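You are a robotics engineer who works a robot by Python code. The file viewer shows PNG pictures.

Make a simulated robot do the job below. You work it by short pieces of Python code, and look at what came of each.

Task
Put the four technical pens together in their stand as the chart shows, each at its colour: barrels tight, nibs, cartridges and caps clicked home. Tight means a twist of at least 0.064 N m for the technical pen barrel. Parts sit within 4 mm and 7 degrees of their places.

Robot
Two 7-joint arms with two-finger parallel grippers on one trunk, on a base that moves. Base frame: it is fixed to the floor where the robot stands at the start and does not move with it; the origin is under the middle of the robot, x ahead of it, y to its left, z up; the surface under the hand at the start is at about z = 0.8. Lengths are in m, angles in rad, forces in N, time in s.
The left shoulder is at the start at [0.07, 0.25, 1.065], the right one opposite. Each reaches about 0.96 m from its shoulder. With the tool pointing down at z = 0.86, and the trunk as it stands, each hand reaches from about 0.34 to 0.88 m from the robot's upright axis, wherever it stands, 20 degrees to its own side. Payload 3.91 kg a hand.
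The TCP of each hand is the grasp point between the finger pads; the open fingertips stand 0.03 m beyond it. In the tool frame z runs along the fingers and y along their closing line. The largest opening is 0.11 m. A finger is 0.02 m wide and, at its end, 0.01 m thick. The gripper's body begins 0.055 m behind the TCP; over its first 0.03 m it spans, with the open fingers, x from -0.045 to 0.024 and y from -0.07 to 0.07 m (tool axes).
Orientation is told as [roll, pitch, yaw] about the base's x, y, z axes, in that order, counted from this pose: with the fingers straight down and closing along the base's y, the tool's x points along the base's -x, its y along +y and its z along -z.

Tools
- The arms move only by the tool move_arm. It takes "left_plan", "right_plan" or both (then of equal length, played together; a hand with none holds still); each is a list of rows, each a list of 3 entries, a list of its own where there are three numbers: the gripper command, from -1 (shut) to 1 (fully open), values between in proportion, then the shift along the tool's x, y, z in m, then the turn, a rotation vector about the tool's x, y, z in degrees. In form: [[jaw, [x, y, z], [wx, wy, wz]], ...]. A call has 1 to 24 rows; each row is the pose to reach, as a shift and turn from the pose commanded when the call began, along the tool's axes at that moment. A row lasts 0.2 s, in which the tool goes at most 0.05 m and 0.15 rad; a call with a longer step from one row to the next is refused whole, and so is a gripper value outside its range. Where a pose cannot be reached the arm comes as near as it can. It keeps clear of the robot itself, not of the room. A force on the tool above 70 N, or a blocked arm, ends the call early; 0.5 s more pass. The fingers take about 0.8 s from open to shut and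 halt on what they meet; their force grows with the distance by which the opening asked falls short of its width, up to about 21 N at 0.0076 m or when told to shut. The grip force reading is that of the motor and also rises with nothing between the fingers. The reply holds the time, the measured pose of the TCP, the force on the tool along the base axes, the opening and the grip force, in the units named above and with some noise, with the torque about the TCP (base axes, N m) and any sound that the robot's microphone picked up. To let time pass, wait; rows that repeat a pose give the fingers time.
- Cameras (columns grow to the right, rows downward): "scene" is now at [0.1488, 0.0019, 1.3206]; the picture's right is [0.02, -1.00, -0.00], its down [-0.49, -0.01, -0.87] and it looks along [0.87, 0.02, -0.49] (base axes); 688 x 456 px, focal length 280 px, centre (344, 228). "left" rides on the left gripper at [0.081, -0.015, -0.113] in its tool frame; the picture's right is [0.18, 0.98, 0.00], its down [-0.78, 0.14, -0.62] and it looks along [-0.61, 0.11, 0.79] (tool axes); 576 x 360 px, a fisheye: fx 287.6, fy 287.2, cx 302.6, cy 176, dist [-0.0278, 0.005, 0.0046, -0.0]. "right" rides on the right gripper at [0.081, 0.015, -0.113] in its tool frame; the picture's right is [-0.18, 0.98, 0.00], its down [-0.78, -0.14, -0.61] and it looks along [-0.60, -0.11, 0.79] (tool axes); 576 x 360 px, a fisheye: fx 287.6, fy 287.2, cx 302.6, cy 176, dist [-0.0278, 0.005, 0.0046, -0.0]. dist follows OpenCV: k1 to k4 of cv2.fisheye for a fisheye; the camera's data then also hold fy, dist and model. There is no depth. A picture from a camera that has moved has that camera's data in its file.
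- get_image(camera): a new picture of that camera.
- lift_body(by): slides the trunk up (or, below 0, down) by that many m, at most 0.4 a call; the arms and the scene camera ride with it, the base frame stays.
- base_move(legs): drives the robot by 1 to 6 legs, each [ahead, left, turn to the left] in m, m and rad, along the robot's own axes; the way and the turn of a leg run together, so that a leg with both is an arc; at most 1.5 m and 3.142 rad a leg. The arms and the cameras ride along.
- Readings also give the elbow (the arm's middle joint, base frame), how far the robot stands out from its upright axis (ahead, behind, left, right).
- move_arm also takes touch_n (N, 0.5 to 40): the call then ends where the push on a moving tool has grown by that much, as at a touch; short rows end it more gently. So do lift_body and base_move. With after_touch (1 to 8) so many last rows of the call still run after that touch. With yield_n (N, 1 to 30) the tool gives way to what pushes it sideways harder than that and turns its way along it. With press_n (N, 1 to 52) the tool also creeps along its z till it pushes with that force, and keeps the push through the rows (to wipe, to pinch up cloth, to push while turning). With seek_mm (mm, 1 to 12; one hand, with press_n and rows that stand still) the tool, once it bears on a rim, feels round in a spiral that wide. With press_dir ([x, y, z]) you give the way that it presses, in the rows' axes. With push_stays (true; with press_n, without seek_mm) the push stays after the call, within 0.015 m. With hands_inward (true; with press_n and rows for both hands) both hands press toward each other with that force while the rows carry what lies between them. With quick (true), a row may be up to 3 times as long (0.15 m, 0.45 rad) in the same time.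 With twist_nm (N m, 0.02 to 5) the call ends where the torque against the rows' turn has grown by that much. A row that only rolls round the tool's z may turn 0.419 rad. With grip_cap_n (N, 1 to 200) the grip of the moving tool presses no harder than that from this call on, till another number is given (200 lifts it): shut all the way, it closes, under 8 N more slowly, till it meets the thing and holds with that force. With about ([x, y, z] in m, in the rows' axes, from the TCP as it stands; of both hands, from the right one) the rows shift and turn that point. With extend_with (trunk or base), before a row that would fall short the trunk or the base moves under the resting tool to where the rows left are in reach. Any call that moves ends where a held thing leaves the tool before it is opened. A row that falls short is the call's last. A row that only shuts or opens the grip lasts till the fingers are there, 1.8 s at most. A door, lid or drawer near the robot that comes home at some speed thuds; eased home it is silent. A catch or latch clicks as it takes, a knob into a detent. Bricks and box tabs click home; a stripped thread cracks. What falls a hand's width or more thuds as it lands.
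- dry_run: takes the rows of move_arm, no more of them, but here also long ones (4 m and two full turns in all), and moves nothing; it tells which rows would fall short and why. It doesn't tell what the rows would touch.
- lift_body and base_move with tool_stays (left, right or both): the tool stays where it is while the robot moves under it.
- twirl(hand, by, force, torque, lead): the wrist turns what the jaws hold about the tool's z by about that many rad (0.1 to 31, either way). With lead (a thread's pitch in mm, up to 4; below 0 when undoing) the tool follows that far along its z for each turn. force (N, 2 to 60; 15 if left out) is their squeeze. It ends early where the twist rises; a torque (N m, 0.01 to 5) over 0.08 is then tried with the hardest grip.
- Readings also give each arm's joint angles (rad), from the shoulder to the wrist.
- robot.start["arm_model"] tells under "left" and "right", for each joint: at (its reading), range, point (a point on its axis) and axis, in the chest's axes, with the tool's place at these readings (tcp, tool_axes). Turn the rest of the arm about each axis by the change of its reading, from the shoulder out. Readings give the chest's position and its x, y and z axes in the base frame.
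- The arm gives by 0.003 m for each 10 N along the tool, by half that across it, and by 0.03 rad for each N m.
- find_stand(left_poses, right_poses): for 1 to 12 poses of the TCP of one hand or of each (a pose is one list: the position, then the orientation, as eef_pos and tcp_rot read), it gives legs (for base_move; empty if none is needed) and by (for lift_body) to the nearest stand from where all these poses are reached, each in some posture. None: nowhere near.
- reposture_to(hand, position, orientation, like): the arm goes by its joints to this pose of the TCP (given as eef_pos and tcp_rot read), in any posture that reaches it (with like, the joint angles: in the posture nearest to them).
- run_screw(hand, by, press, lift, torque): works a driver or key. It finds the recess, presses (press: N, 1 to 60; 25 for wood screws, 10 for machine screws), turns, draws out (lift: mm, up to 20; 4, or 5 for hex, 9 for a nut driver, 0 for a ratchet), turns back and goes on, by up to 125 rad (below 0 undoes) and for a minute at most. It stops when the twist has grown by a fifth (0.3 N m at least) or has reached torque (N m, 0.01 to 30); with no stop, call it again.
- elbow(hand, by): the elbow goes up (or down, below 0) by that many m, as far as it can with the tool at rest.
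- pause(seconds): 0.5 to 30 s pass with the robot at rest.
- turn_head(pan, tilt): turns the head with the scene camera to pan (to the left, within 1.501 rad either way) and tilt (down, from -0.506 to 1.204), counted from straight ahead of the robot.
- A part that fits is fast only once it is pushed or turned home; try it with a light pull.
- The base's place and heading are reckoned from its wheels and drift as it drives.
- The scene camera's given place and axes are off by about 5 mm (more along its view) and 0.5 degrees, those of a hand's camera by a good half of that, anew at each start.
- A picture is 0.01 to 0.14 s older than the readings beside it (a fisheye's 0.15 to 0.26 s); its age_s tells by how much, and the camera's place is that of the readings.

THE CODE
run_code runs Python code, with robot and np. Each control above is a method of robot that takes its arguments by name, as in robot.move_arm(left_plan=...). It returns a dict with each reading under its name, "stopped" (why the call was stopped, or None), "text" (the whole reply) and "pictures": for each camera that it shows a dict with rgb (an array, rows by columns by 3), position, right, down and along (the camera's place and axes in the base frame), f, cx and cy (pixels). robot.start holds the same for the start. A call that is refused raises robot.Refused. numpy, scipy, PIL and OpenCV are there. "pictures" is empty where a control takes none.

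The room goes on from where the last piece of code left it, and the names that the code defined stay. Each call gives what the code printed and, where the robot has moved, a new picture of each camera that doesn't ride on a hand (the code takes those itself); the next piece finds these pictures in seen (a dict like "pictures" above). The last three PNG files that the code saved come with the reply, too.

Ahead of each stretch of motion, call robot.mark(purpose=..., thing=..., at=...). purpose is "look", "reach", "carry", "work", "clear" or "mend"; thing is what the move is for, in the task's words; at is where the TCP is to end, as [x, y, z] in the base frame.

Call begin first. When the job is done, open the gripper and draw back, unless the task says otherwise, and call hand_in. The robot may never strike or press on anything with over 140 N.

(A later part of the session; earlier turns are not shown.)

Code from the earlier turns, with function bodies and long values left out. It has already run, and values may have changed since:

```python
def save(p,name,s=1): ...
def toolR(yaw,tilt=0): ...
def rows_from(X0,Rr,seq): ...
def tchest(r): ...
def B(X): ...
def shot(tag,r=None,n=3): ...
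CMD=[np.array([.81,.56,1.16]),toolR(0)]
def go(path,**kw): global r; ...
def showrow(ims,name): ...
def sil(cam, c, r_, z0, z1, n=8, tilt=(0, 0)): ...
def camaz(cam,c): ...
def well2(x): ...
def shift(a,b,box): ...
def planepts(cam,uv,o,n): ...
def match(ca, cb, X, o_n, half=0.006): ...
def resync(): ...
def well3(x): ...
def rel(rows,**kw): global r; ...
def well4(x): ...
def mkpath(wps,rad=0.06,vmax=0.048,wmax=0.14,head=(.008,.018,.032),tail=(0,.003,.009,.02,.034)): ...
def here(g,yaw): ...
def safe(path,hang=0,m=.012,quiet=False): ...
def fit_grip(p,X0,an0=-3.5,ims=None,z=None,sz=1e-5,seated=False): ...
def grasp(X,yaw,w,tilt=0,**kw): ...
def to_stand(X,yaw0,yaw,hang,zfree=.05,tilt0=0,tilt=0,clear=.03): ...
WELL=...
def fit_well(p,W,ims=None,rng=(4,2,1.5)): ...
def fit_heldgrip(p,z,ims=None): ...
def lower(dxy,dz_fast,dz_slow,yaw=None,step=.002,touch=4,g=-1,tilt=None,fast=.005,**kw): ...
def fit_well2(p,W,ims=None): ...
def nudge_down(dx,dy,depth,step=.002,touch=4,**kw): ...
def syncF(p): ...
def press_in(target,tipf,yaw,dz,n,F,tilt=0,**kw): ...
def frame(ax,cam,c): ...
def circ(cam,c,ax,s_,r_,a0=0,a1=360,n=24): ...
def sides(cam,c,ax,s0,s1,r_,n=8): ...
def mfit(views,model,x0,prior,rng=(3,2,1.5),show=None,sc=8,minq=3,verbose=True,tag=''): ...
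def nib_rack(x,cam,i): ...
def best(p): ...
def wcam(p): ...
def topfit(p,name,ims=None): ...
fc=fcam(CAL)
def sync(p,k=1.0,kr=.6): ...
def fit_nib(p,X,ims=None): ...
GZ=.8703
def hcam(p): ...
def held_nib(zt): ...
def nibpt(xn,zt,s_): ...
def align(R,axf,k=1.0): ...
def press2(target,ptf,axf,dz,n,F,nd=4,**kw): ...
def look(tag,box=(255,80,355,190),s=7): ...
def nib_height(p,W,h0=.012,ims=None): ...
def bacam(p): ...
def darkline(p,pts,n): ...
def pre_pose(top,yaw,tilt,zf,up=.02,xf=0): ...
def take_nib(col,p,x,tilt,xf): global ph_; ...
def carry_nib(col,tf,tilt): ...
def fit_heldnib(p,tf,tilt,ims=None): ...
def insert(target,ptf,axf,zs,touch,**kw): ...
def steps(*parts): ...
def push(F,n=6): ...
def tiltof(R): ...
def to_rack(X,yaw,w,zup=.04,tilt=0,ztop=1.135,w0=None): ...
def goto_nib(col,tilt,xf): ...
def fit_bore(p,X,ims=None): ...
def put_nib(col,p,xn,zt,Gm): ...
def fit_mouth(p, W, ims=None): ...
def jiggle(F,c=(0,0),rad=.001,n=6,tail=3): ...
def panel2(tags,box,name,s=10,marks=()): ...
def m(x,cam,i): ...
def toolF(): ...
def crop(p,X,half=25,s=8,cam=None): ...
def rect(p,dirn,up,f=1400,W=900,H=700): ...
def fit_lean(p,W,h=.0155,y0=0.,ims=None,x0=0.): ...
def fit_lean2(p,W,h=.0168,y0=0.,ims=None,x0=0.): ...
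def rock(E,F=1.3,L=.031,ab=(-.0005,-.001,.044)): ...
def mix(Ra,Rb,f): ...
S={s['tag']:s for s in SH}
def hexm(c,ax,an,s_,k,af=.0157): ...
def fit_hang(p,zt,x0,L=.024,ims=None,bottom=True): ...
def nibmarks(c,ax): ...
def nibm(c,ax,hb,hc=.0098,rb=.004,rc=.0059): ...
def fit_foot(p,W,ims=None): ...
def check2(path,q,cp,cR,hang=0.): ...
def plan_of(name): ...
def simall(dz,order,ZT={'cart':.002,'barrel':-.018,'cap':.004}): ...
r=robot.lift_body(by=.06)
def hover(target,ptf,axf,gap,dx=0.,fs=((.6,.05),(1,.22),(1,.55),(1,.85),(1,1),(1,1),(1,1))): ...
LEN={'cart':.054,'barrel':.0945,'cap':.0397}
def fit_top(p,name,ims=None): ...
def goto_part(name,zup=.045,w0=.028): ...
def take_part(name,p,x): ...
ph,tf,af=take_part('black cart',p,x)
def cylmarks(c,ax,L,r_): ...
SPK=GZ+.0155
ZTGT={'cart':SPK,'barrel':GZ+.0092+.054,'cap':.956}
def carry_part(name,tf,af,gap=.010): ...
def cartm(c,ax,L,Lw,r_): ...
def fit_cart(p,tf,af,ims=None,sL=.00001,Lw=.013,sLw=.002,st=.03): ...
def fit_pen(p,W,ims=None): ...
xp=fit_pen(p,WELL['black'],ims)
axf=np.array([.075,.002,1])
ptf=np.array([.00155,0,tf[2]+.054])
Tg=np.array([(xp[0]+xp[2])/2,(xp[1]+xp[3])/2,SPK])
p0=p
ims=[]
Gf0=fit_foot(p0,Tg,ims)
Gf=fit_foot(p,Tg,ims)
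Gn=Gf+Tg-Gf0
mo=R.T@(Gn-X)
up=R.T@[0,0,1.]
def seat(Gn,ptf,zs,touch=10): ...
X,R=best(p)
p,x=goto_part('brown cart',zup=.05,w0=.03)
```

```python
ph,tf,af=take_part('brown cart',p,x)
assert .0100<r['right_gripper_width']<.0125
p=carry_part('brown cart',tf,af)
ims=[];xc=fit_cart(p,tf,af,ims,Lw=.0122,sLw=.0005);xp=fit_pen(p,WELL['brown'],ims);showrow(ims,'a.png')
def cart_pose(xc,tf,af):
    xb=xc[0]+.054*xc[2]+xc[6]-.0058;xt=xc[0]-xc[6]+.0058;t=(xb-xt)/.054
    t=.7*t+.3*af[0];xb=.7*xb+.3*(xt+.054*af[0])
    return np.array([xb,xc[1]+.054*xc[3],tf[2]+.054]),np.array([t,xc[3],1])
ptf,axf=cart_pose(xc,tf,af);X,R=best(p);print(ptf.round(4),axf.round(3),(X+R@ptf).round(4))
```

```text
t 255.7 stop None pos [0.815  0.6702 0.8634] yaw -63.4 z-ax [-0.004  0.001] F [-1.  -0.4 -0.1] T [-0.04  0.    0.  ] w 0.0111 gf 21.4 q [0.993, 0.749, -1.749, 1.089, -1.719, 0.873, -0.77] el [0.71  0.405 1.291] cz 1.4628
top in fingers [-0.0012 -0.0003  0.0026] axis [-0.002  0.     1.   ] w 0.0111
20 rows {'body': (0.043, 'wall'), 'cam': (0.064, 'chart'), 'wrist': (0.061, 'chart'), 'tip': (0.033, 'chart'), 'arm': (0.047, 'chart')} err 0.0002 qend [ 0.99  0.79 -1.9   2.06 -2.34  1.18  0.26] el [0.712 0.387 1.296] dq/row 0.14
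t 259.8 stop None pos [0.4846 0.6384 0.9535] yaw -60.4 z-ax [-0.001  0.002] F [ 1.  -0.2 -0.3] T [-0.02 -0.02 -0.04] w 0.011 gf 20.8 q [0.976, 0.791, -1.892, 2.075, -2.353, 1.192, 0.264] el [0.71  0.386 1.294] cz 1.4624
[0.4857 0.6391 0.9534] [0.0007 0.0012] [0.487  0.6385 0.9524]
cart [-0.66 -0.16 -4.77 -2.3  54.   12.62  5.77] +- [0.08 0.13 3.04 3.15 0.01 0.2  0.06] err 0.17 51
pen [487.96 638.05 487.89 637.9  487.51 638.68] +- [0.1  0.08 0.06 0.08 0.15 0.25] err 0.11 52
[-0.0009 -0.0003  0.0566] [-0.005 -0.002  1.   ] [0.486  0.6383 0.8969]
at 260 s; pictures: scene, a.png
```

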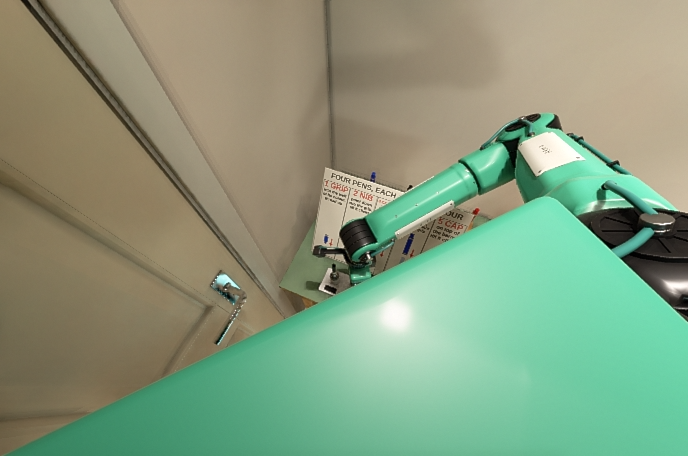

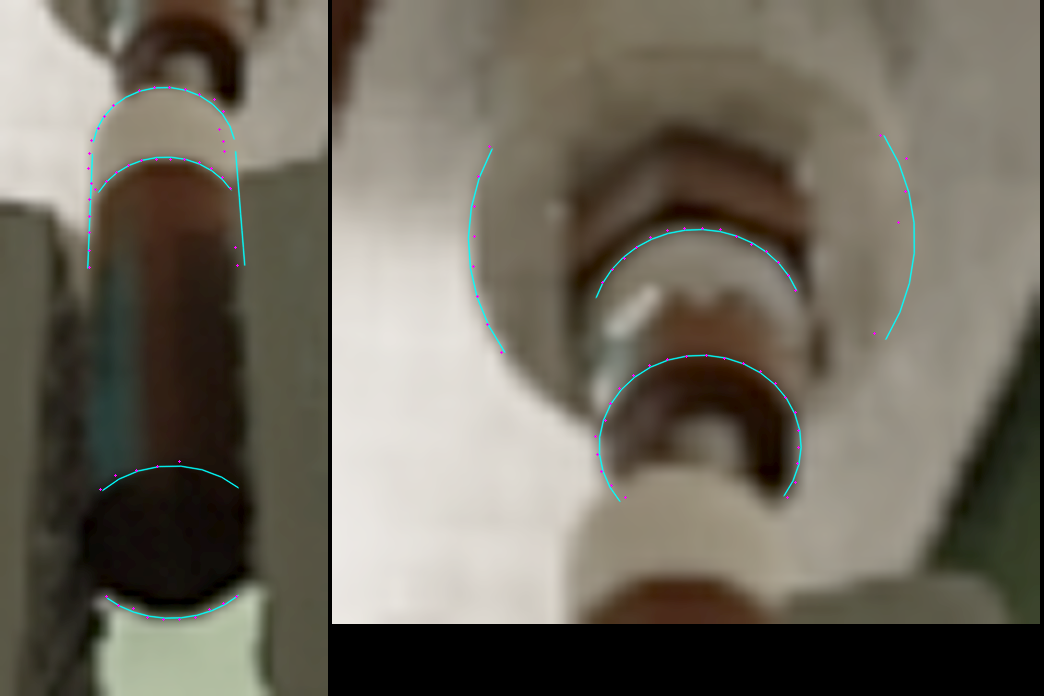

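```python
def put_cart(col,p,ptf,axf,xp):
    sync(p,kr=.7);Tg=np.array([(xp[0]+xp[2])/2,(xp[1]+xp[3])/2,SPK])
    robot.mark(purpose="work",thing=col+" cartridge onto its nib till it clicks",at=B([*WELL[col][:2],GZ+.0092+ptf[2]]))
    hover(Tg,ptf,axf,.0025,.0003,fs=((.7,.2),(1,.7),(1,1),(1,1),(1,1)))
    p1=shot('cartin'+col,r,n=8);S[p1['tag']]=p1;X,R=best(p1)
    Gn=fit_foot(p1,Tg)+Tg-fit_foot(p,Tg);e=X+R@ptf-Gn;print('spike',Gn.round(4),'end-spike',e.round(4))
    assert np.linalg.norm(e[:2])<.002 and e[2]>.0005
    sync(p1,kr=.3);h=e[2]
    seat(Gn,ptf,[z for z in (max(h-.0012,.0012),.0006,-.0006,-.002,-.0038,-.0055,-.007,-.009,-.011,-.013,-.015)])
    p2=look('cartin2'+col,box=(255,80,355,190),s=7);S[p2['tag']]=p2;X,R=best(p2);print('end',(X+R@ptf-Gn).round(4),toolF());return p2
p=put_cart('brown',p,ptf,axf,xp)
```

```text
t 260.9 stop None pos [0.4873 0.6378 0.944 ] yaw -60.4 z-ax [0. 0.] F [ 0.2 -1.1 -0.3] T [-0.01  0.   -0.03] w 0.011 gf 21.0 q [0.965, 0.785, -1.894, 2.051, -2.36, 1.176, 0.255] el [0.709 0.388 1.288] cz 1.4624
foot [488.5 637.5] +- [0.1  0.09] err 0.15 16
foot [487.97 638.05] +- [0.1  0.08] err 0.09 15
spike [0.4885 0.6374 0.8858] end-spike [ 0.     -0.0001  0.0019]
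t 263.3 stop stopped in row 10 (right hand): the force on the tool changed by as much as was asked; the commanded pose now lies on the row's line, as far along as the tool got pos [0.4875 0.6376 0.9361] yaw -60.4 z-ax [-0.003  0.001] F [-0.6  0.6  1.5] T [0.03 0.04 0.02] w 0.011 gf 20.8 q [0.953, 0.782, -1.894, 2.033, -2.367, 1.164, 0.25] el [0.706 0.388 1.287] cz 1.4623
   >> heard: snap
   >> stopped in row 10 (right hand): the force on the tool changed by as much as was asked; the commanded pose now lies on the row's line, as far along as the tool got
fingers [0.4884 0.638  0.9371] [-0.0008  0.0001] yaw -60.4
end [ 0.0001 -0.0003 -0.0052] [ 0.8 -0.2 -1.5]
at 263 s; pictures: scene, a.png
```

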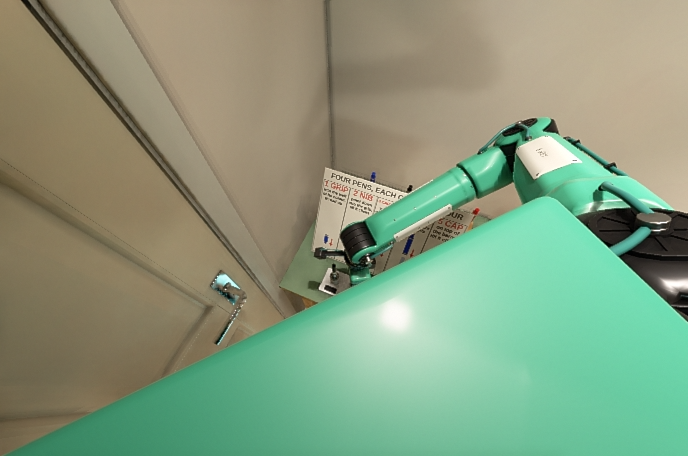

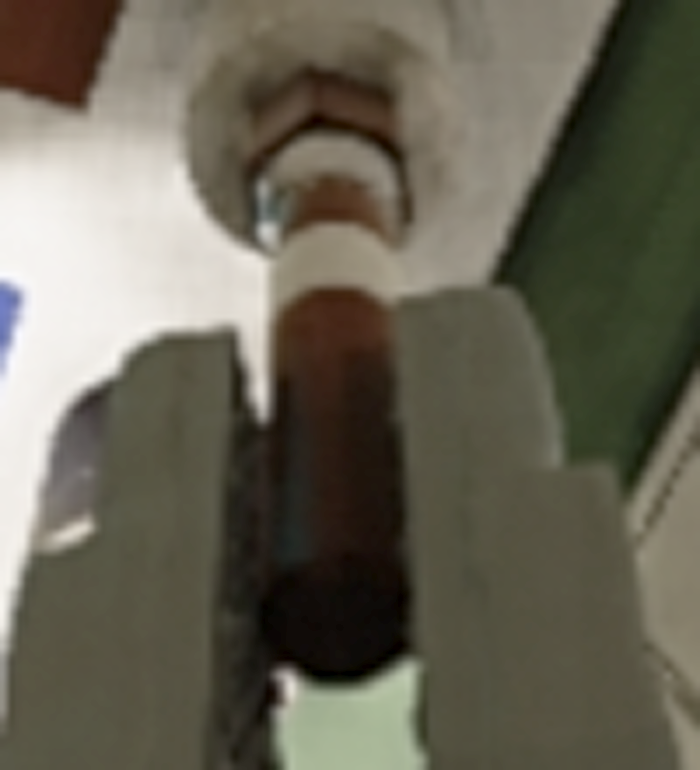

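```python
sync(p)
robot.mark(purpose="clear",thing="brown cartridge",at=B(CMD[0]+[0,0,.05]))
p,x=goto_part('blue cart',zup=.05,w0=.03)
```

```text
21 rows {'body': (0.026, 'wall'), 'cam': (0.046, 'chart'), 'wrist': (0.021, 'wall'), 'tip': (0.035, 'chart'), 'arm': (0.05, 'wall')} err 0.0002 qend [ 1.08  1.19 -1.98  1.32 -1.54  0.69 -2.15] el [0.715 0.25  1.378] dq/row 0.28
t 268.0 stop None pos [0.8614 0.4362 0.9003] yaw -0.0 z-ax [0.002 0.004] F [-0.2 -0.6 -0.3] T [-0.01  0.01  0.  ] w 0.0261 gf 0.1 q [1.087, 1.192, -1.991, 1.325, -1.541, 0.679, -2.149] el [0.716 0.247 1.379] cz 1.4616
[0.8616 0.4365 0.9007] [0.0025 0.0049] [0.8615 0.4364 0.9034]
blue cart [861.96 438.15   5.72   1.86  14.  ] +- [ 0.09  0.07  0.05 13.87  5.65] err 0.32 36
at 268 s; pictures: scene, right.png, a.png
```

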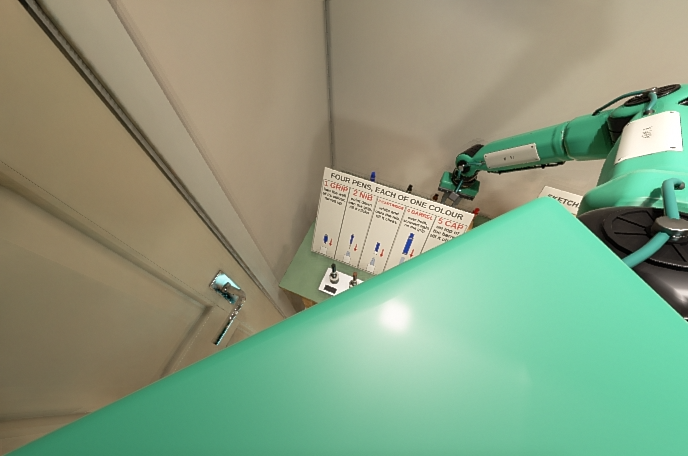

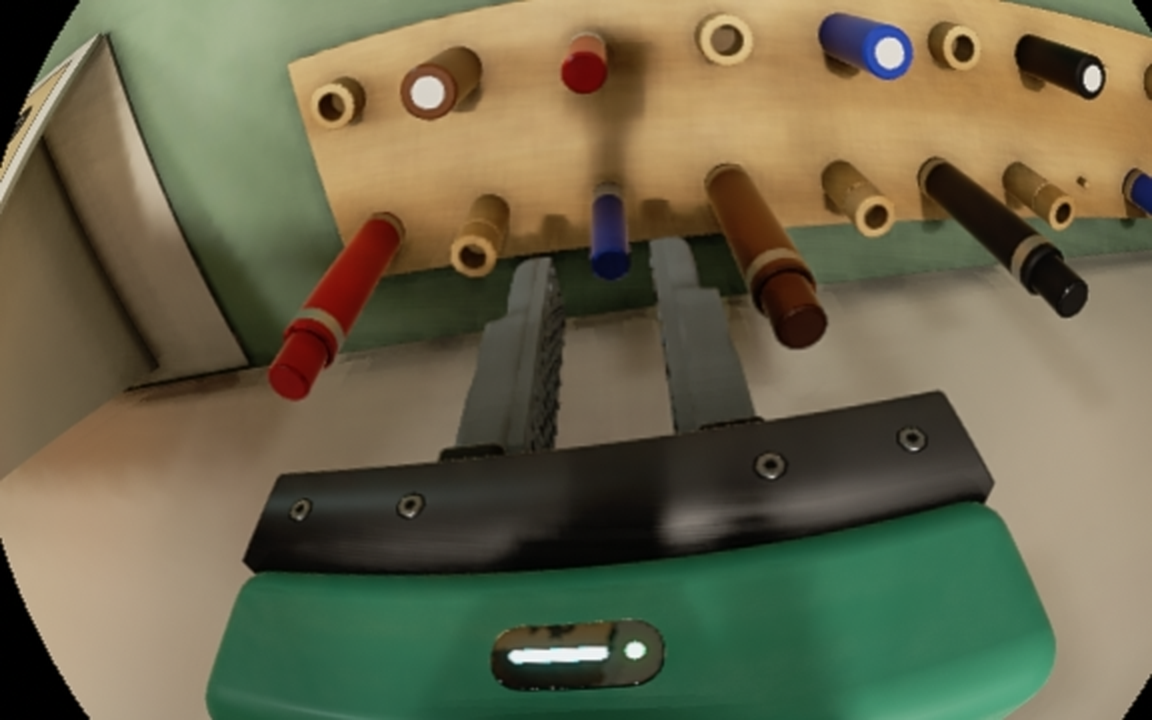

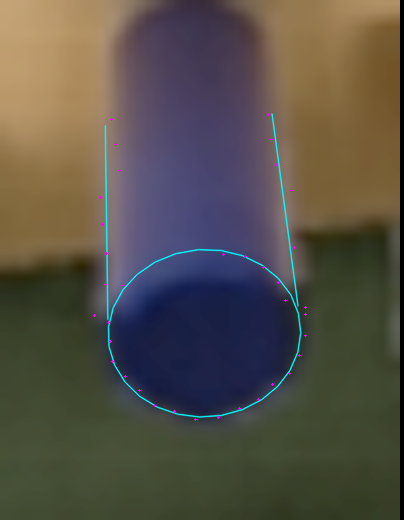

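```python
x[0]+=.0004
ph,tf,af=take_part('blue cart',p,x)
assert .0100<r['right_gripper_width']<.0125
p=carry_part('blue cart',tf,af)
ims=[];xc=fit_cart(p,tf,af,ims,Lw=.0124,sLw=.0005);xp=fit_pen(p,WELL['blue'],ims);showrow(ims,'a.png')
ptf,axf=cart_pose(xc,tf,af);X,R=best(p);print(ptf.round(4),axf.round(3),(X+R@ptf).round(4))
```

```text
t 269.8 stop None pos [0.8612 0.4386 0.8636] yaw 0.1 z-ax [-0.     0.004] F [-0.2 -0.7  0. ] T [-0.02 -0.01  0.01] w 0.0109 gf 20.7 q [1.005, 1.117, -1.976, 1.216, -1.48, 0.625, -2.201] el [0.715 0.271 1.354] cz 1.4617
top in fingers [-0.0007  0.0002  0.0023] axis [-0.001 -0.005  1.   ] w 0.0109
21 rows {'body': (0.025, 'wall'), 'cam': (0.044, 'chart'), 'wrist': (0.019, 'wall'), 'tip': (0.035, 'chart'), 'arm': (0.049, 'wall')} err 0.0002 qend [ 0.96  0.92 -1.97  2.17 -2.45  1.14  0.29] el [0.715 0.333 1.309] dq/row 0.30
t 274.1 stop None pos [0.4862 0.5714 0.9535] yaw -60.1 z-ax [-0.006 -0.003] F [-0.2 -0.3  1.2] T [0.02 0.02 0.  ] w 0.0109 gf 21.0 q [0.958, 0.927, -1.97, 2.182, -2.454, 1.148, 0.281] el [0.714 0.331 1.31 ] cz 1.4633
[0.4863 0.5722 0.9537] [-0.0043 -0.004 ] [0.4863 0.5723 0.9521]
cart [-0.64 -0.06  3.33 -5.41 54.   12.87  5.66] +- [0.1  0.13 4.03 3.15 0.01 0.22 0.06] err 0.21 53
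pen [486.23 572.68 486.16 572.43 486.36 571.48] +- [0.11 0.09 0.06 0.08 0.1  0.22] err 0.12 56
[-0.0006 -0.0004  0.0563] [-0.001 -0.005  1.   ] [0.486  0.5713 0.8975]
at 274 s; pictures: scene, a.png
```

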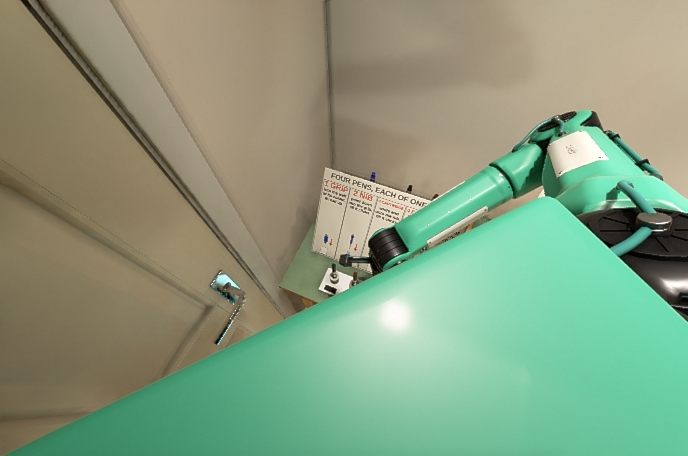

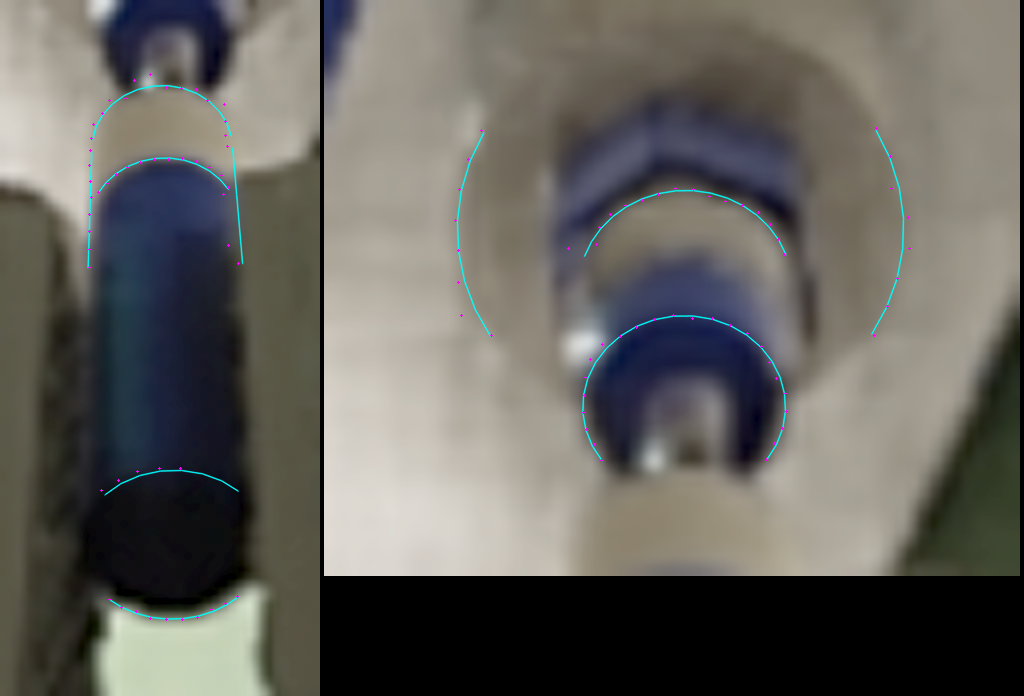

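```python
ptf[1]=-.0002;axf[1]=-.001
p=put_cart('blue',p,ptf,axf,xp)
```

```text
t 275.2 stop None pos [0.4837 0.5725 0.945 ] yaw -60.8 z-ax [ 0.002 -0.001] F [-0.6 -0.3 -0.2] T [-0.01  0.   -0.03] w 0.0109 gf 21.2 q [0.939, 0.915, -1.969, 2.161, -2.475, 1.141, 0.297] el [0.714 0.335 1.306] cz 1.4633
foot [485.98 572.43] +- [0.11 0.08] err 0.11 16
foot [486.22 572.68] +- [0.11 0.09] err 0.20 16
spike [0.486  0.5723 0.8858] end-spike [-0.0007 -0.0001  0.0028]
t 277.5 stop stopped in row 9 (right hand): the force on the tool changed by as much as was asked; the commanded pose now lies on the row's line, as far along as the tool got pos [0.4863 0.573  0.9354] yaw -60.8 z-ax [ 0.002 -0.001] F [-0.9 -1.  -0.2] T [-0.04 -0.01  0.  ] w 0.0109 gf 20.9 q [0.927, 0.904, -1.965, 2.136, -2.48, 1.129, 0.291] el [0.711 0.334 1.301] cz 1.4632
   >> heard: snap
   >> stopped in row 9 (right hand): the force on the tool changed by as much as was asked; the commanded pose now lies on the row's line, as far along as the tool got
fingers [0.4871 0.5741 0.9364] [ 0.0025 -0.0012] yaw -60.8
end [ 0.0014  0.0012 -0.0057] [-0.5 -1.3  0.2]
at 278 s; pictures: scene, a.png
```

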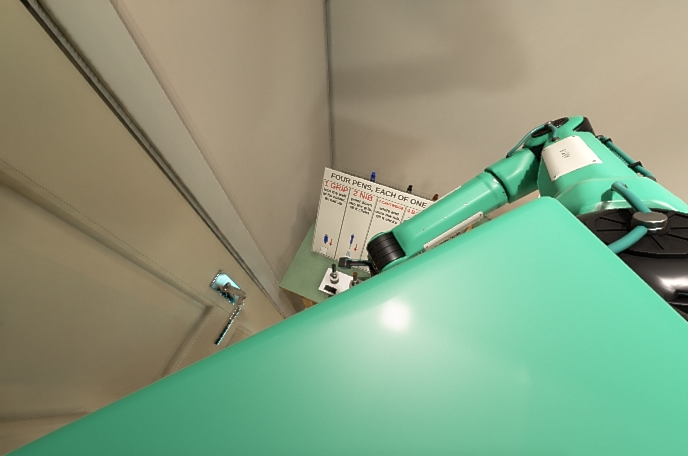

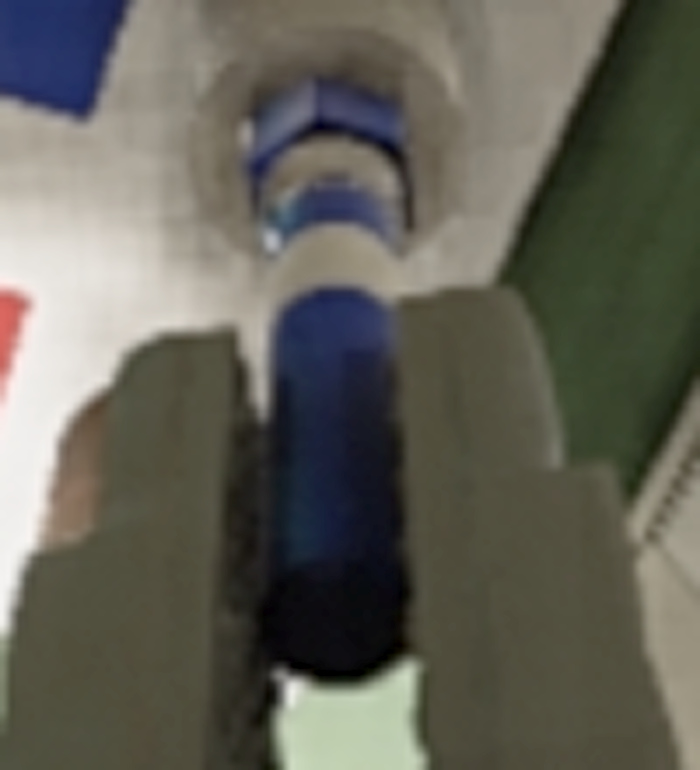

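```python
sync(p)
robot.mark(purpose="clear",thing="blue cartridge",at=B(CMD[0]+[0,0,.05]))
p,x=goto_part('red cart',zup=.05,w0=.03)
```

```text
20 rows {'body': (0.04, 'chart'), 'cam': (0.054, 'chart'), 'wrist': (0.056, 'chart'), 'tip': (0.033, 'chart'), 'arm': (0.069, 'chart')} err 0.0002 qend [ 1.06  1.24 -1.98  1.5  -1.74  0.67 -0.81] el [0.708 0.232 1.385] dq/row 0.15
t 281.6 stop None pos [0.8055 0.4395 0.9021] yaw -63.1 z-ax [-0.007  0.004] F [-0.7 -0.1  1.5] T [ 0.01  0.02 -0.01] w 0.027 gf 0.0 q [1.068, 1.248, -1.984, 1.518, -1.74, 0.675, -0.82] el [0.708 0.227 1.385] cz 1.4606
[0.8056 0.44   0.9027] [-0.0052  0.0038] [0.8043 0.4396 0.9034]
red cart [804.7  441.06   5.51  -6.02   8.63] +- [ 0.06  0.07  0.04  6.38 12.93] err 0.24 37
at 282 s; pictures: scene, right.png, a.png
```

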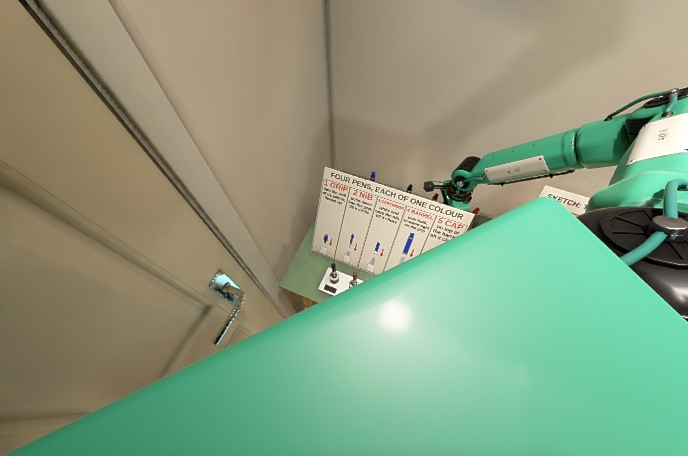

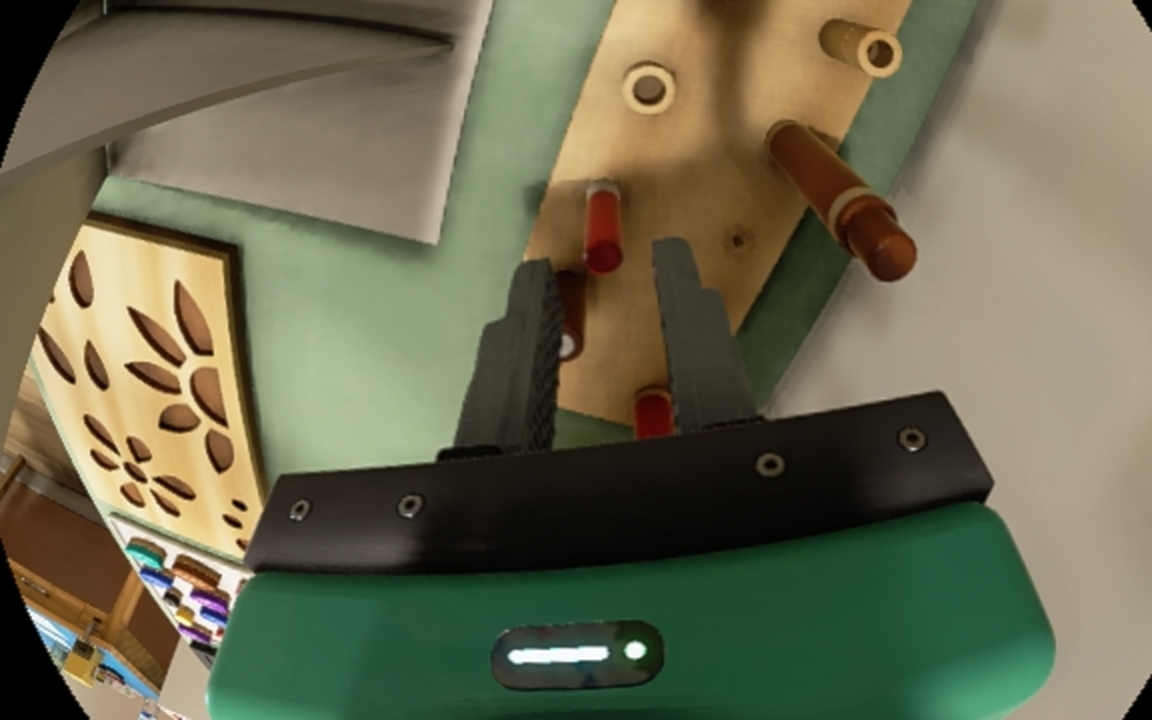

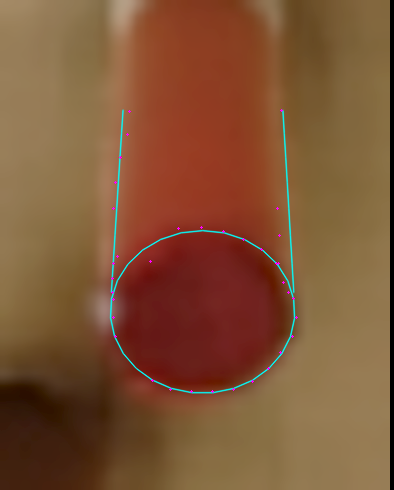

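```python
ph,tf,af=take_part('red cart',p,x)
assert .0100<r['right_gripper_width']<.0125
p=carry_part('red cart',tf,af)
ims=[];xc=fit_cart(p,tf,af,ims,Lw=.0124,sLw=.0005);xp=fit_pen(p,WELL['red'],ims);showrow(ims,'a.png')
ptf,axf=cart_pose(xc,tf,af);X,R=best(p);print(ptf.round(4),axf.round(3),(X+R@ptf).round(4))
```

```text
t 283.5 stop None pos [0.8025 0.4395 0.8628] yaw -63.6 z-ax [ 0.003 -0.001] F [ 0.4 -0.1  0.7] T [-0.01  0.02  0.01] w 0.0107 gf 20.4 q [0.995, 1.169, -1.986, 1.419, -1.737, 0.607, -0.805] el [0.712 0.251 1.362] cz 1.4606
top in fingers [0.0003 0.0009 0.0018] axis [ 0.003 -0.002  1.   ] w 0.0107
21 rows {'body': (0.042, 'chart'), 'cam': (0.056, 'chart'), 'wrist': (0.051, 'chart'), 'tip': (0.034, 'chart'), 'arm': (0.047, 'chart')} err 0.0002 qend [ 0.92  1.07 -2.04  2.25 -2.58  1.09  0.29] el [0.71  0.277 1.327] dq/row 0.15
t 287.8 stop None pos [0.4828 0.5045 0.951 ] yaw -60.8 z-ax [ 0.    -0.001] F [-0.3  0.4  0.3] T [0.03 0.03 0.  ] w 0.0107 gf 21.0 q [0.894, 1.068, -2.032, 2.258, -2.606, 1.098, 0.302] el [0.708 0.272 1.329] cz 1.4633
[0.4836 0.5044 0.9515] [ 0.001  -0.0012] [0.4859 0.5058 0.9516]
cart [-0.05 -0.02 -4.5  -2.22 54.   12.82  5.77] +- [0.07 0.15 2.77 3.61 0.01 0.21 0.05] err 0.21 53
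pen [484.83 505.87 484.69 505.76 485.14 505.66] +- [0.1  0.08 0.07 0.08 0.12 0.23] err 0.15 56
[-0.0002 -0.0001  0.0558] [-0.003 -0.002  1.   ] [0.4837 0.5041 0.8958]
at 288 s; pictures: scene, a.png
```

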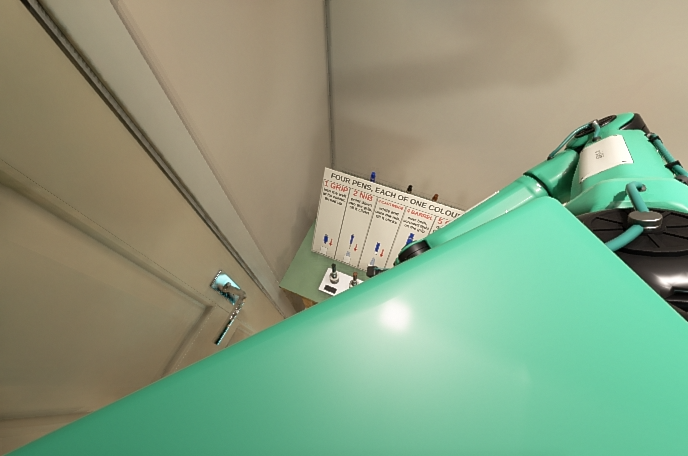

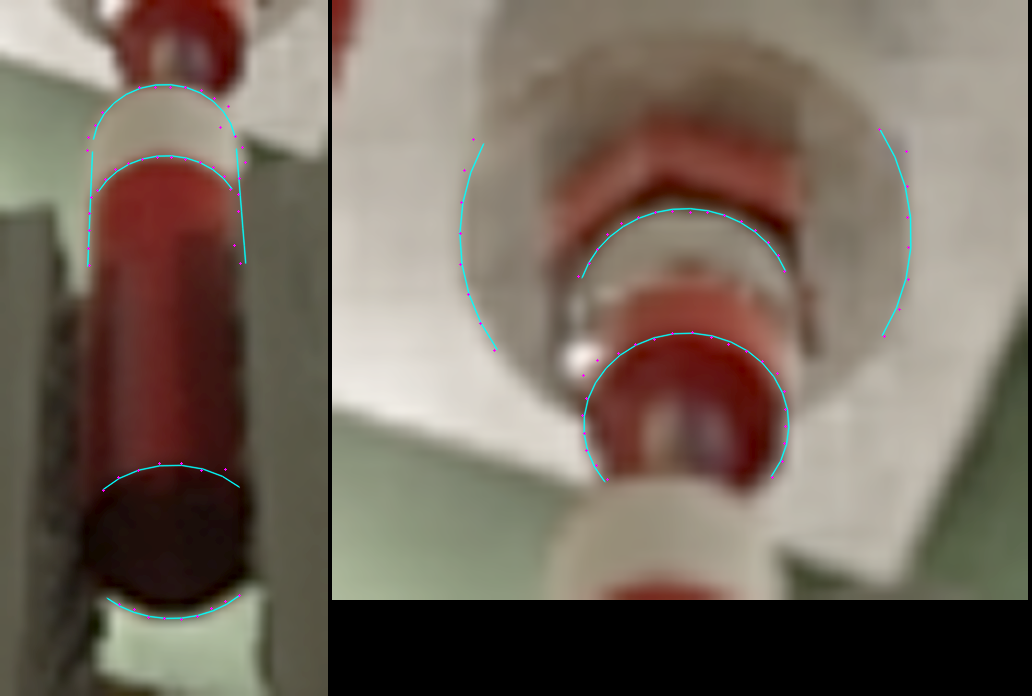

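```python
p=put_cart('red',p,ptf,axf,xp)
```

```text
t 288.9 stop None pos [0.4856 0.5071 0.9434] yaw -60.5 z-ax [-0.004  0.007] F [ 0.4 -0.  -0.1] T [-0.01  0.04 -0.02] w 0.0107 gf 21.4 q [0.883, 1.059, -2.028, 2.234, -2.613, 1.077, 0.3] el [0.706 0.277 1.324] cz 1.4633
foot [485.08 506.98] +- [0.09 0.08] err 0.08 16
foot [484.83 505.85] +- [0.1  0.09] err 0.13 16
spike [0.485  0.5069 0.8858] end-spike [0.0005 0.0002 0.0023]
t 291.2 stop stopped in row 9 (right hand): the force on the tool changed by as much as was asked; the commanded pose now lies on the row's line, as far along as the tool got pos [0.4841 0.5072 0.9361] yaw -60.5 z-ax [-0.006  0.006] F [-0.6 -0.3  1.9] T [-0.06 -0.    0.  ] w 0.0107 gf 20.7 q [0.895, 1.045, -2.049, 2.218, -2.613, 1.063, 0.311] el [0.706 0.285 1.322] cz 1.4624
   >> heard: snap
   >> stopped in row 9 (right hand): the force on the tool changed by as much as was asked; the commanded pose now lies on the row's line, as far along as the tool got
fingers [0.4856 0.508  0.9362] [-0.0034  0.0055] yaw -60.6
end [ 0.0004  0.0012 -0.0053] [ 0.1 -0.7 -1.9]
at 291 s; pictures: scene, a.png
```

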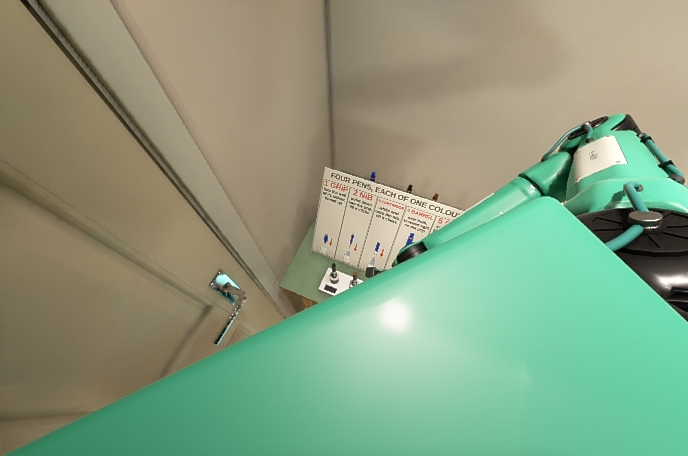

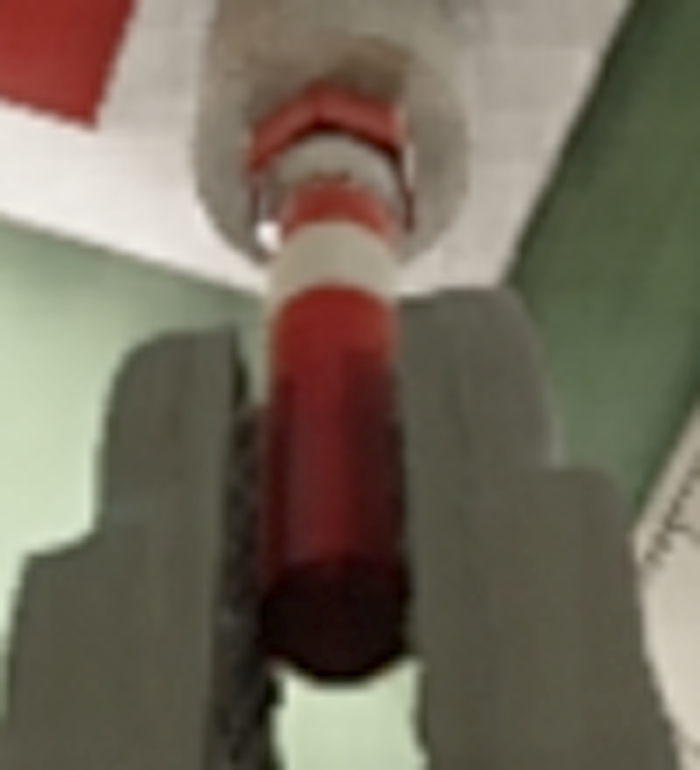

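```python
sync(p)
robot.mark(purpose="clear",thing="red cartridge",at=B(CMD[0]+[0,0,.05]))
p,x=goto_part('red barrel',zup=.05,w0=.03)
```

```text
20 rows {'body': (0.03, 'wall'), 'cam': (0.05, 'chart'), 'wrist': (0.024, 'wall'), 'tip': (0.035, 'chart'), 'arm': (0.059, 'wall')} err 0.0002 qend [ 1.17  1.4  -2.07  1.43 -1.5   0.68 -2.29] el [0.689 0.181 1.421] dq/row 0.31
t 295.7 stop None pos [0.8566 0.3442 0.9452] yaw 0.0 z-ax [0.002 0.002] F [0.4 0.  0.4] T [ 0.02  0.01 -0.01] w 0.0299 gf 0.0 q [1.183, 1.417, -2.072, 1.457, -1.525, 0.682, -2.271] el [0.685 0.175 1.425] cz 1.4597
[0.856  0.3441 0.9455] [0.0032 0.0027] [0.8571 0.3447 0.944 ]
red barrel [857.02 346.74   7.02   1.87 -14.52] +- [ 0.08  0.05  0.04 13.37  8.  ] err 0.15 39
at 296 s; pictures: scene, right.png, a.png
```

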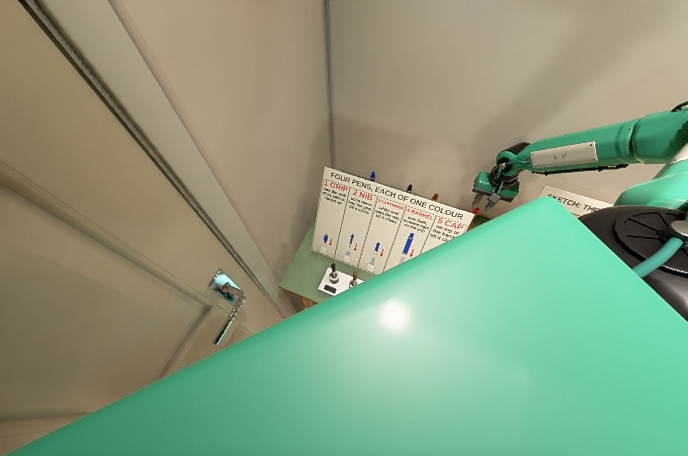

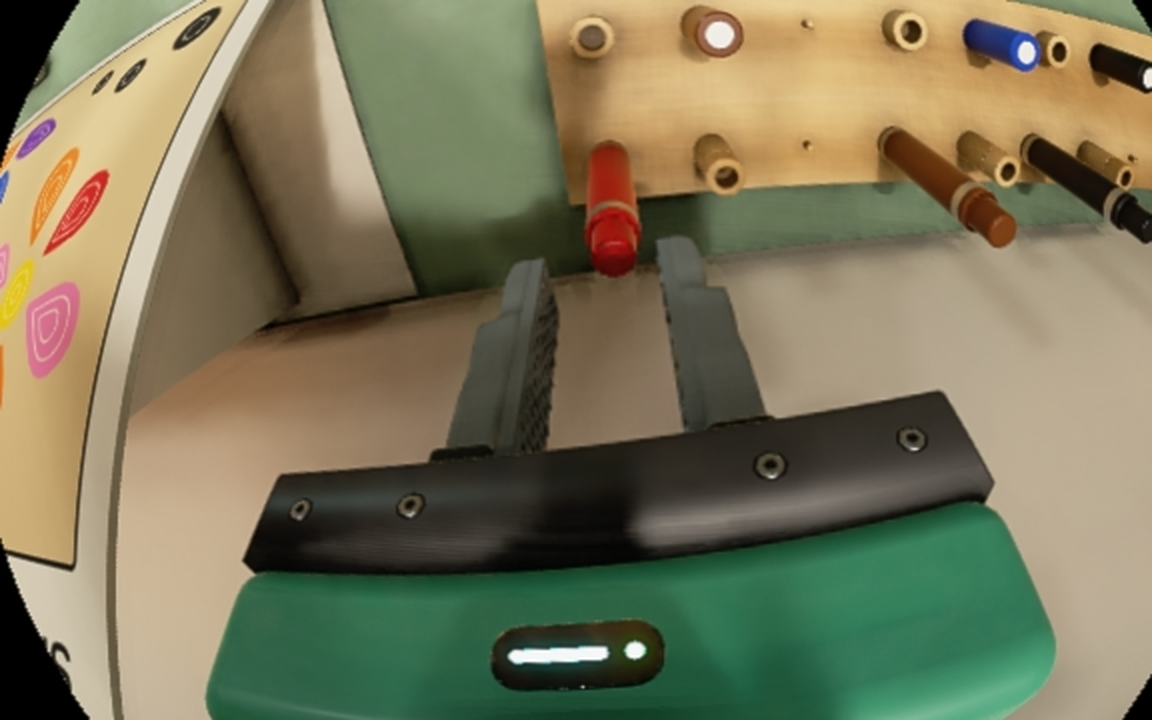

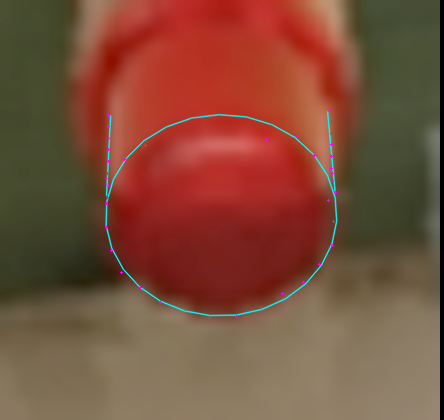

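```python
ph,tf,af=take_part('red barrel',p,x)
def barmarks(c,ax): 
    ax=np.array(ax,float);return [circ(fc,c,ax,0,.007)[0],circ(fc,c,ax,.016,.00885,-110,110)[0],circ(fc,c,ax,.0945,.00885,-90,90)[0]]+[m[0] for m in sides(fc,c,ax,.016,.0945,.00885)]
panel2([ph],(270,85,340,230),'a.png',6)
panel2([ph],(270,85,340,230),'b.png',6,marks=barmarks([tf[0],0,tf[2]],af))
```

```text
t 297.5 stop None pos [0.8584 0.347  0.8836] yaw 0.1 z-ax [-0.     0.002] F [-0.9  0.   0.1] T [-0.02 -0.   -0.03] w 0.0174 gf 21.1 q [1.044, 1.279, -2.072, 1.297, -1.408, 0.56, -2.337] el [0.702 0.215 1.387] cz 1.4597
top in fingers [ 0.0008 -0.001  -0.018 ] axis [ 0.001 -0.002  1.   ] w 0.0174
at 298 s; pictures: scene, a.png, b.png
```

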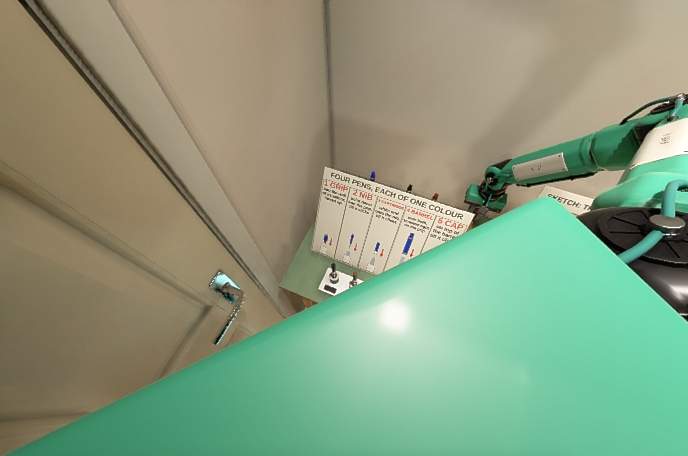

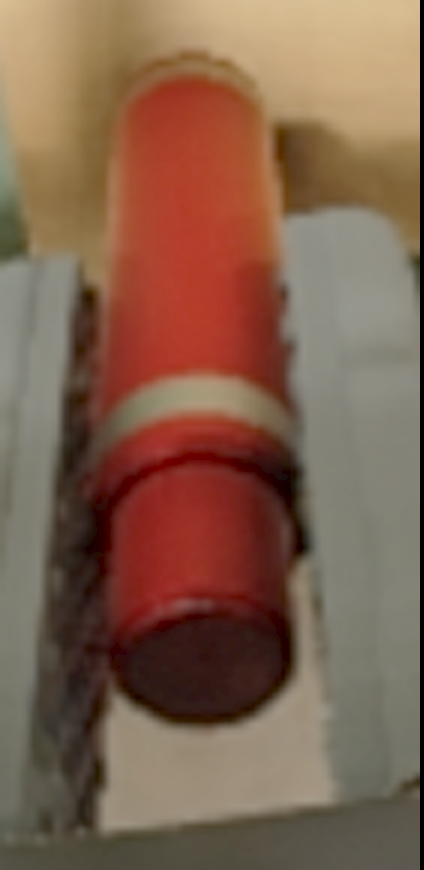

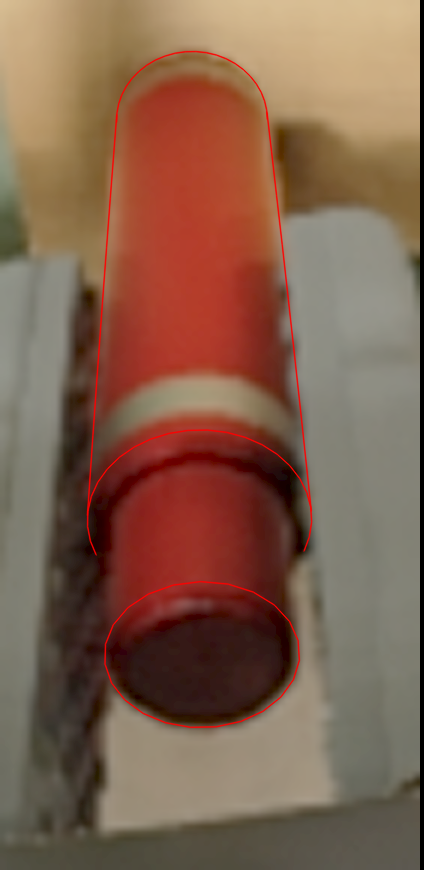

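```python
def to_stand(X,yaw0,yaw,hang,zfree=.05,tilt0=0,tilt=0,clear=.03,up=.045,za=.07,am=.56):
    c=[*CMD[0],yaw0,tilt0,-1];ztop=1.065+hang+clear+.015;ac=.815 if c[0]<.84 else .835
    lm=max(c[1]*.5+X[1]*.5,min(c[1],X[1])+.02)
    wps=[c,[c[0],c[1],c[2]+zfree,yaw0,tilt0,-1],[ac,c[1]*.85+lm*.15,ztop-.035,yaw0,tilt0*.5+tilt*.5,-1],[.70,lm,ztop+.01,yaw0*.7+yaw*.3,tilt,-1],[am,X[1]*.85+lm*.15,max(ztop-.07-(.07-za),X[2]+za),yaw0*.2+yaw*.8,tilt,-1],[X[0],X[1],X[2]+up,yaw,tilt,-1],[*X,yaw,tilt,-1]]
    return mkpath(wps,rad=[.02,.1,.1,.1,.04],head=(.008,.02,.035))
bot=np.array([tf[0],0,tf[2]+.0945]);Xt=np.r_[WELL['red'][:2],ZTGT['barrel']+.010]-toolR(-60.5,0)@bot
for up,za,am_ in ((.045,.07,.56),(.025,.05,.57),(.02,.04,.58)):
    path=to_stand(Xt,0,-60.5,bot[2],zfree=.1,clear=.025,up=up,za=za,am=am_)
    cp,cR=tchest(r);res,Q,err,el=check2(path,np.array(r['right_joint angles']),cp,cR,bot[2]);print(len(path),res,err,Q[:,3].max().round(3),Q[-1].round(2))
    print((path[-9:,:3]-Xt).round(3).tolist())
```

```text
21 {'body': (0.03, 'w'), 'cam': (0.05, 'c'), 'wrist': (0.024, 'w'), 'tip': (0.034, 'c'), 'arm': (0.056, 'w')} 0.0013642688861956742 2.511 [ 1.09  1.14 -2.1   2.42 -2.49  1.18  0.29]
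[[0.118, -0.033, 0.116], [0.081, -0.018, 0.095], [0.042, -0.007, 0.072], [0.009, -0.001, 0.041], [0.001, -0.0, 0.016], [0.0, 0.0, 0.004], [0.0, 0.0, 0.0], [0.0, 0.0, 0.0], [0.0, 0.0, 0.0]]
21 {'body': (0.03, 'w'), 'cam': (0.049, 'c'), 'wrist': (0.024, 'w'), 'tip': (0.03, 'c'), 'arm': (0.056, 'w')} 0.00012643804680155158 2.477 [ 1.04  1.15 -2.04  2.42 -2.49  1.19  0.27]
[[0.13, -0.036, 0.107], [0.095, -0.021, 0.082], [0.059, -0.009, 0.058], [0.02, -0.003, 0.035], [0.003, -0.0, 0.016], [0.0, -0.0, 0.004], [0.0, 0.0, 0.0], [0.0, 0.0, 0.0], [0.0, 0.0, 0.0]]
21 {'body': (0.03, 'w'), 'cam': (0.049, 'c'), 'wrist': (0.024, 'w'), 'tip': (0.029, 'c'), 'arm': (0.056, 'w')} 0.00012599139160862944 2.461 [ 1.04  1.15 -2.04  2.42 -2.49  1.19  0.27]
[[0.135, -0.036, 0.1], [0.102, -0.021, 0.074], [0.066, -0.009, 0.05], [0.025, -0.003, 0.031], [0.005, -0.001, 0.015], [0.0, -0.0, 0.004], [0.0, 0.0, 0.0], [0.0, 0.0, 0.0], [0.0, 0.0, 0.0]]
at 298 s; pictures: none, as the robot has not moved
```

```python
def carry_part(name,tf,af,gap=.010):
    col,k=name.split();yaw,tilt=plan_of(name);bot=np.array([tf[0],0,tf[2]])+LEN[k]*np.array([af[0],0,af[2]]);hang=bot[2]
    Xt=np.r_[WELL[col][:2],ZTGT[k]+gap]-toolR(-60.5,tilt)@bot
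    path=to_stand(Xt,yaw,-60.5,hang,zfree={'cart':.05,'barrel':.10,'cap':.06}[k],clear=.025,tilt0=tilt,tilt=tilt,up=.025,za=.05,am=.57)
    zs={'cart':GZ+.0092,'barrel':GZ-.009,'cap':.940}[k]
    robot.mark(purpose="carry",thing=name.replace('cart','cartridge'),at=B([*WELL[col][:2],zs+hang]))
    go(safe(path,hang))
    p=shot('over_'+name,r,n=6);S[p['tag']]=p;X,R=best(p);print(X.round(4),R[:2,2].round(4),Xt.round(4));return p
p=carry_part('red barrel',tf,af)
save(p,'right.png',2);panel2([p],(270,45,340,140),'a.png',9)
```

```text
21 rows {'body': (0.029, 'wall'), 'cam': (0.049, 'chart'), 'wrist': (0.023, 'wall'), 'tip': (0.03, 'chart'), 'arm': (0.055, 'wall')} err 0.0001 qend [ 1.04  1.15 -2.04  2.43 -2.49  1.19  0.27] el [0.716 0.258 1.362] dq/row 0.31
t 301.8 stop None pos [0.4866 0.5045 1.0193] yaw -60.4 z-ax [ 0.004 -0.001] F [ 0.4 -0.2  0.1] T [-0.01  0.01 -0.01] w 0.0174 gf 21.0 q [1.037, 1.152, -2.044, 2.428, -2.506, 1.196, 0.276] el [0.716 0.257 1.362] cz 1.4612
[0.4873 0.5057 1.0196] [ 0.0071 -0.0013] [0.4861 0.5054 1.02  ]
at 302 s; pictures: scene, right.png, a.png
```

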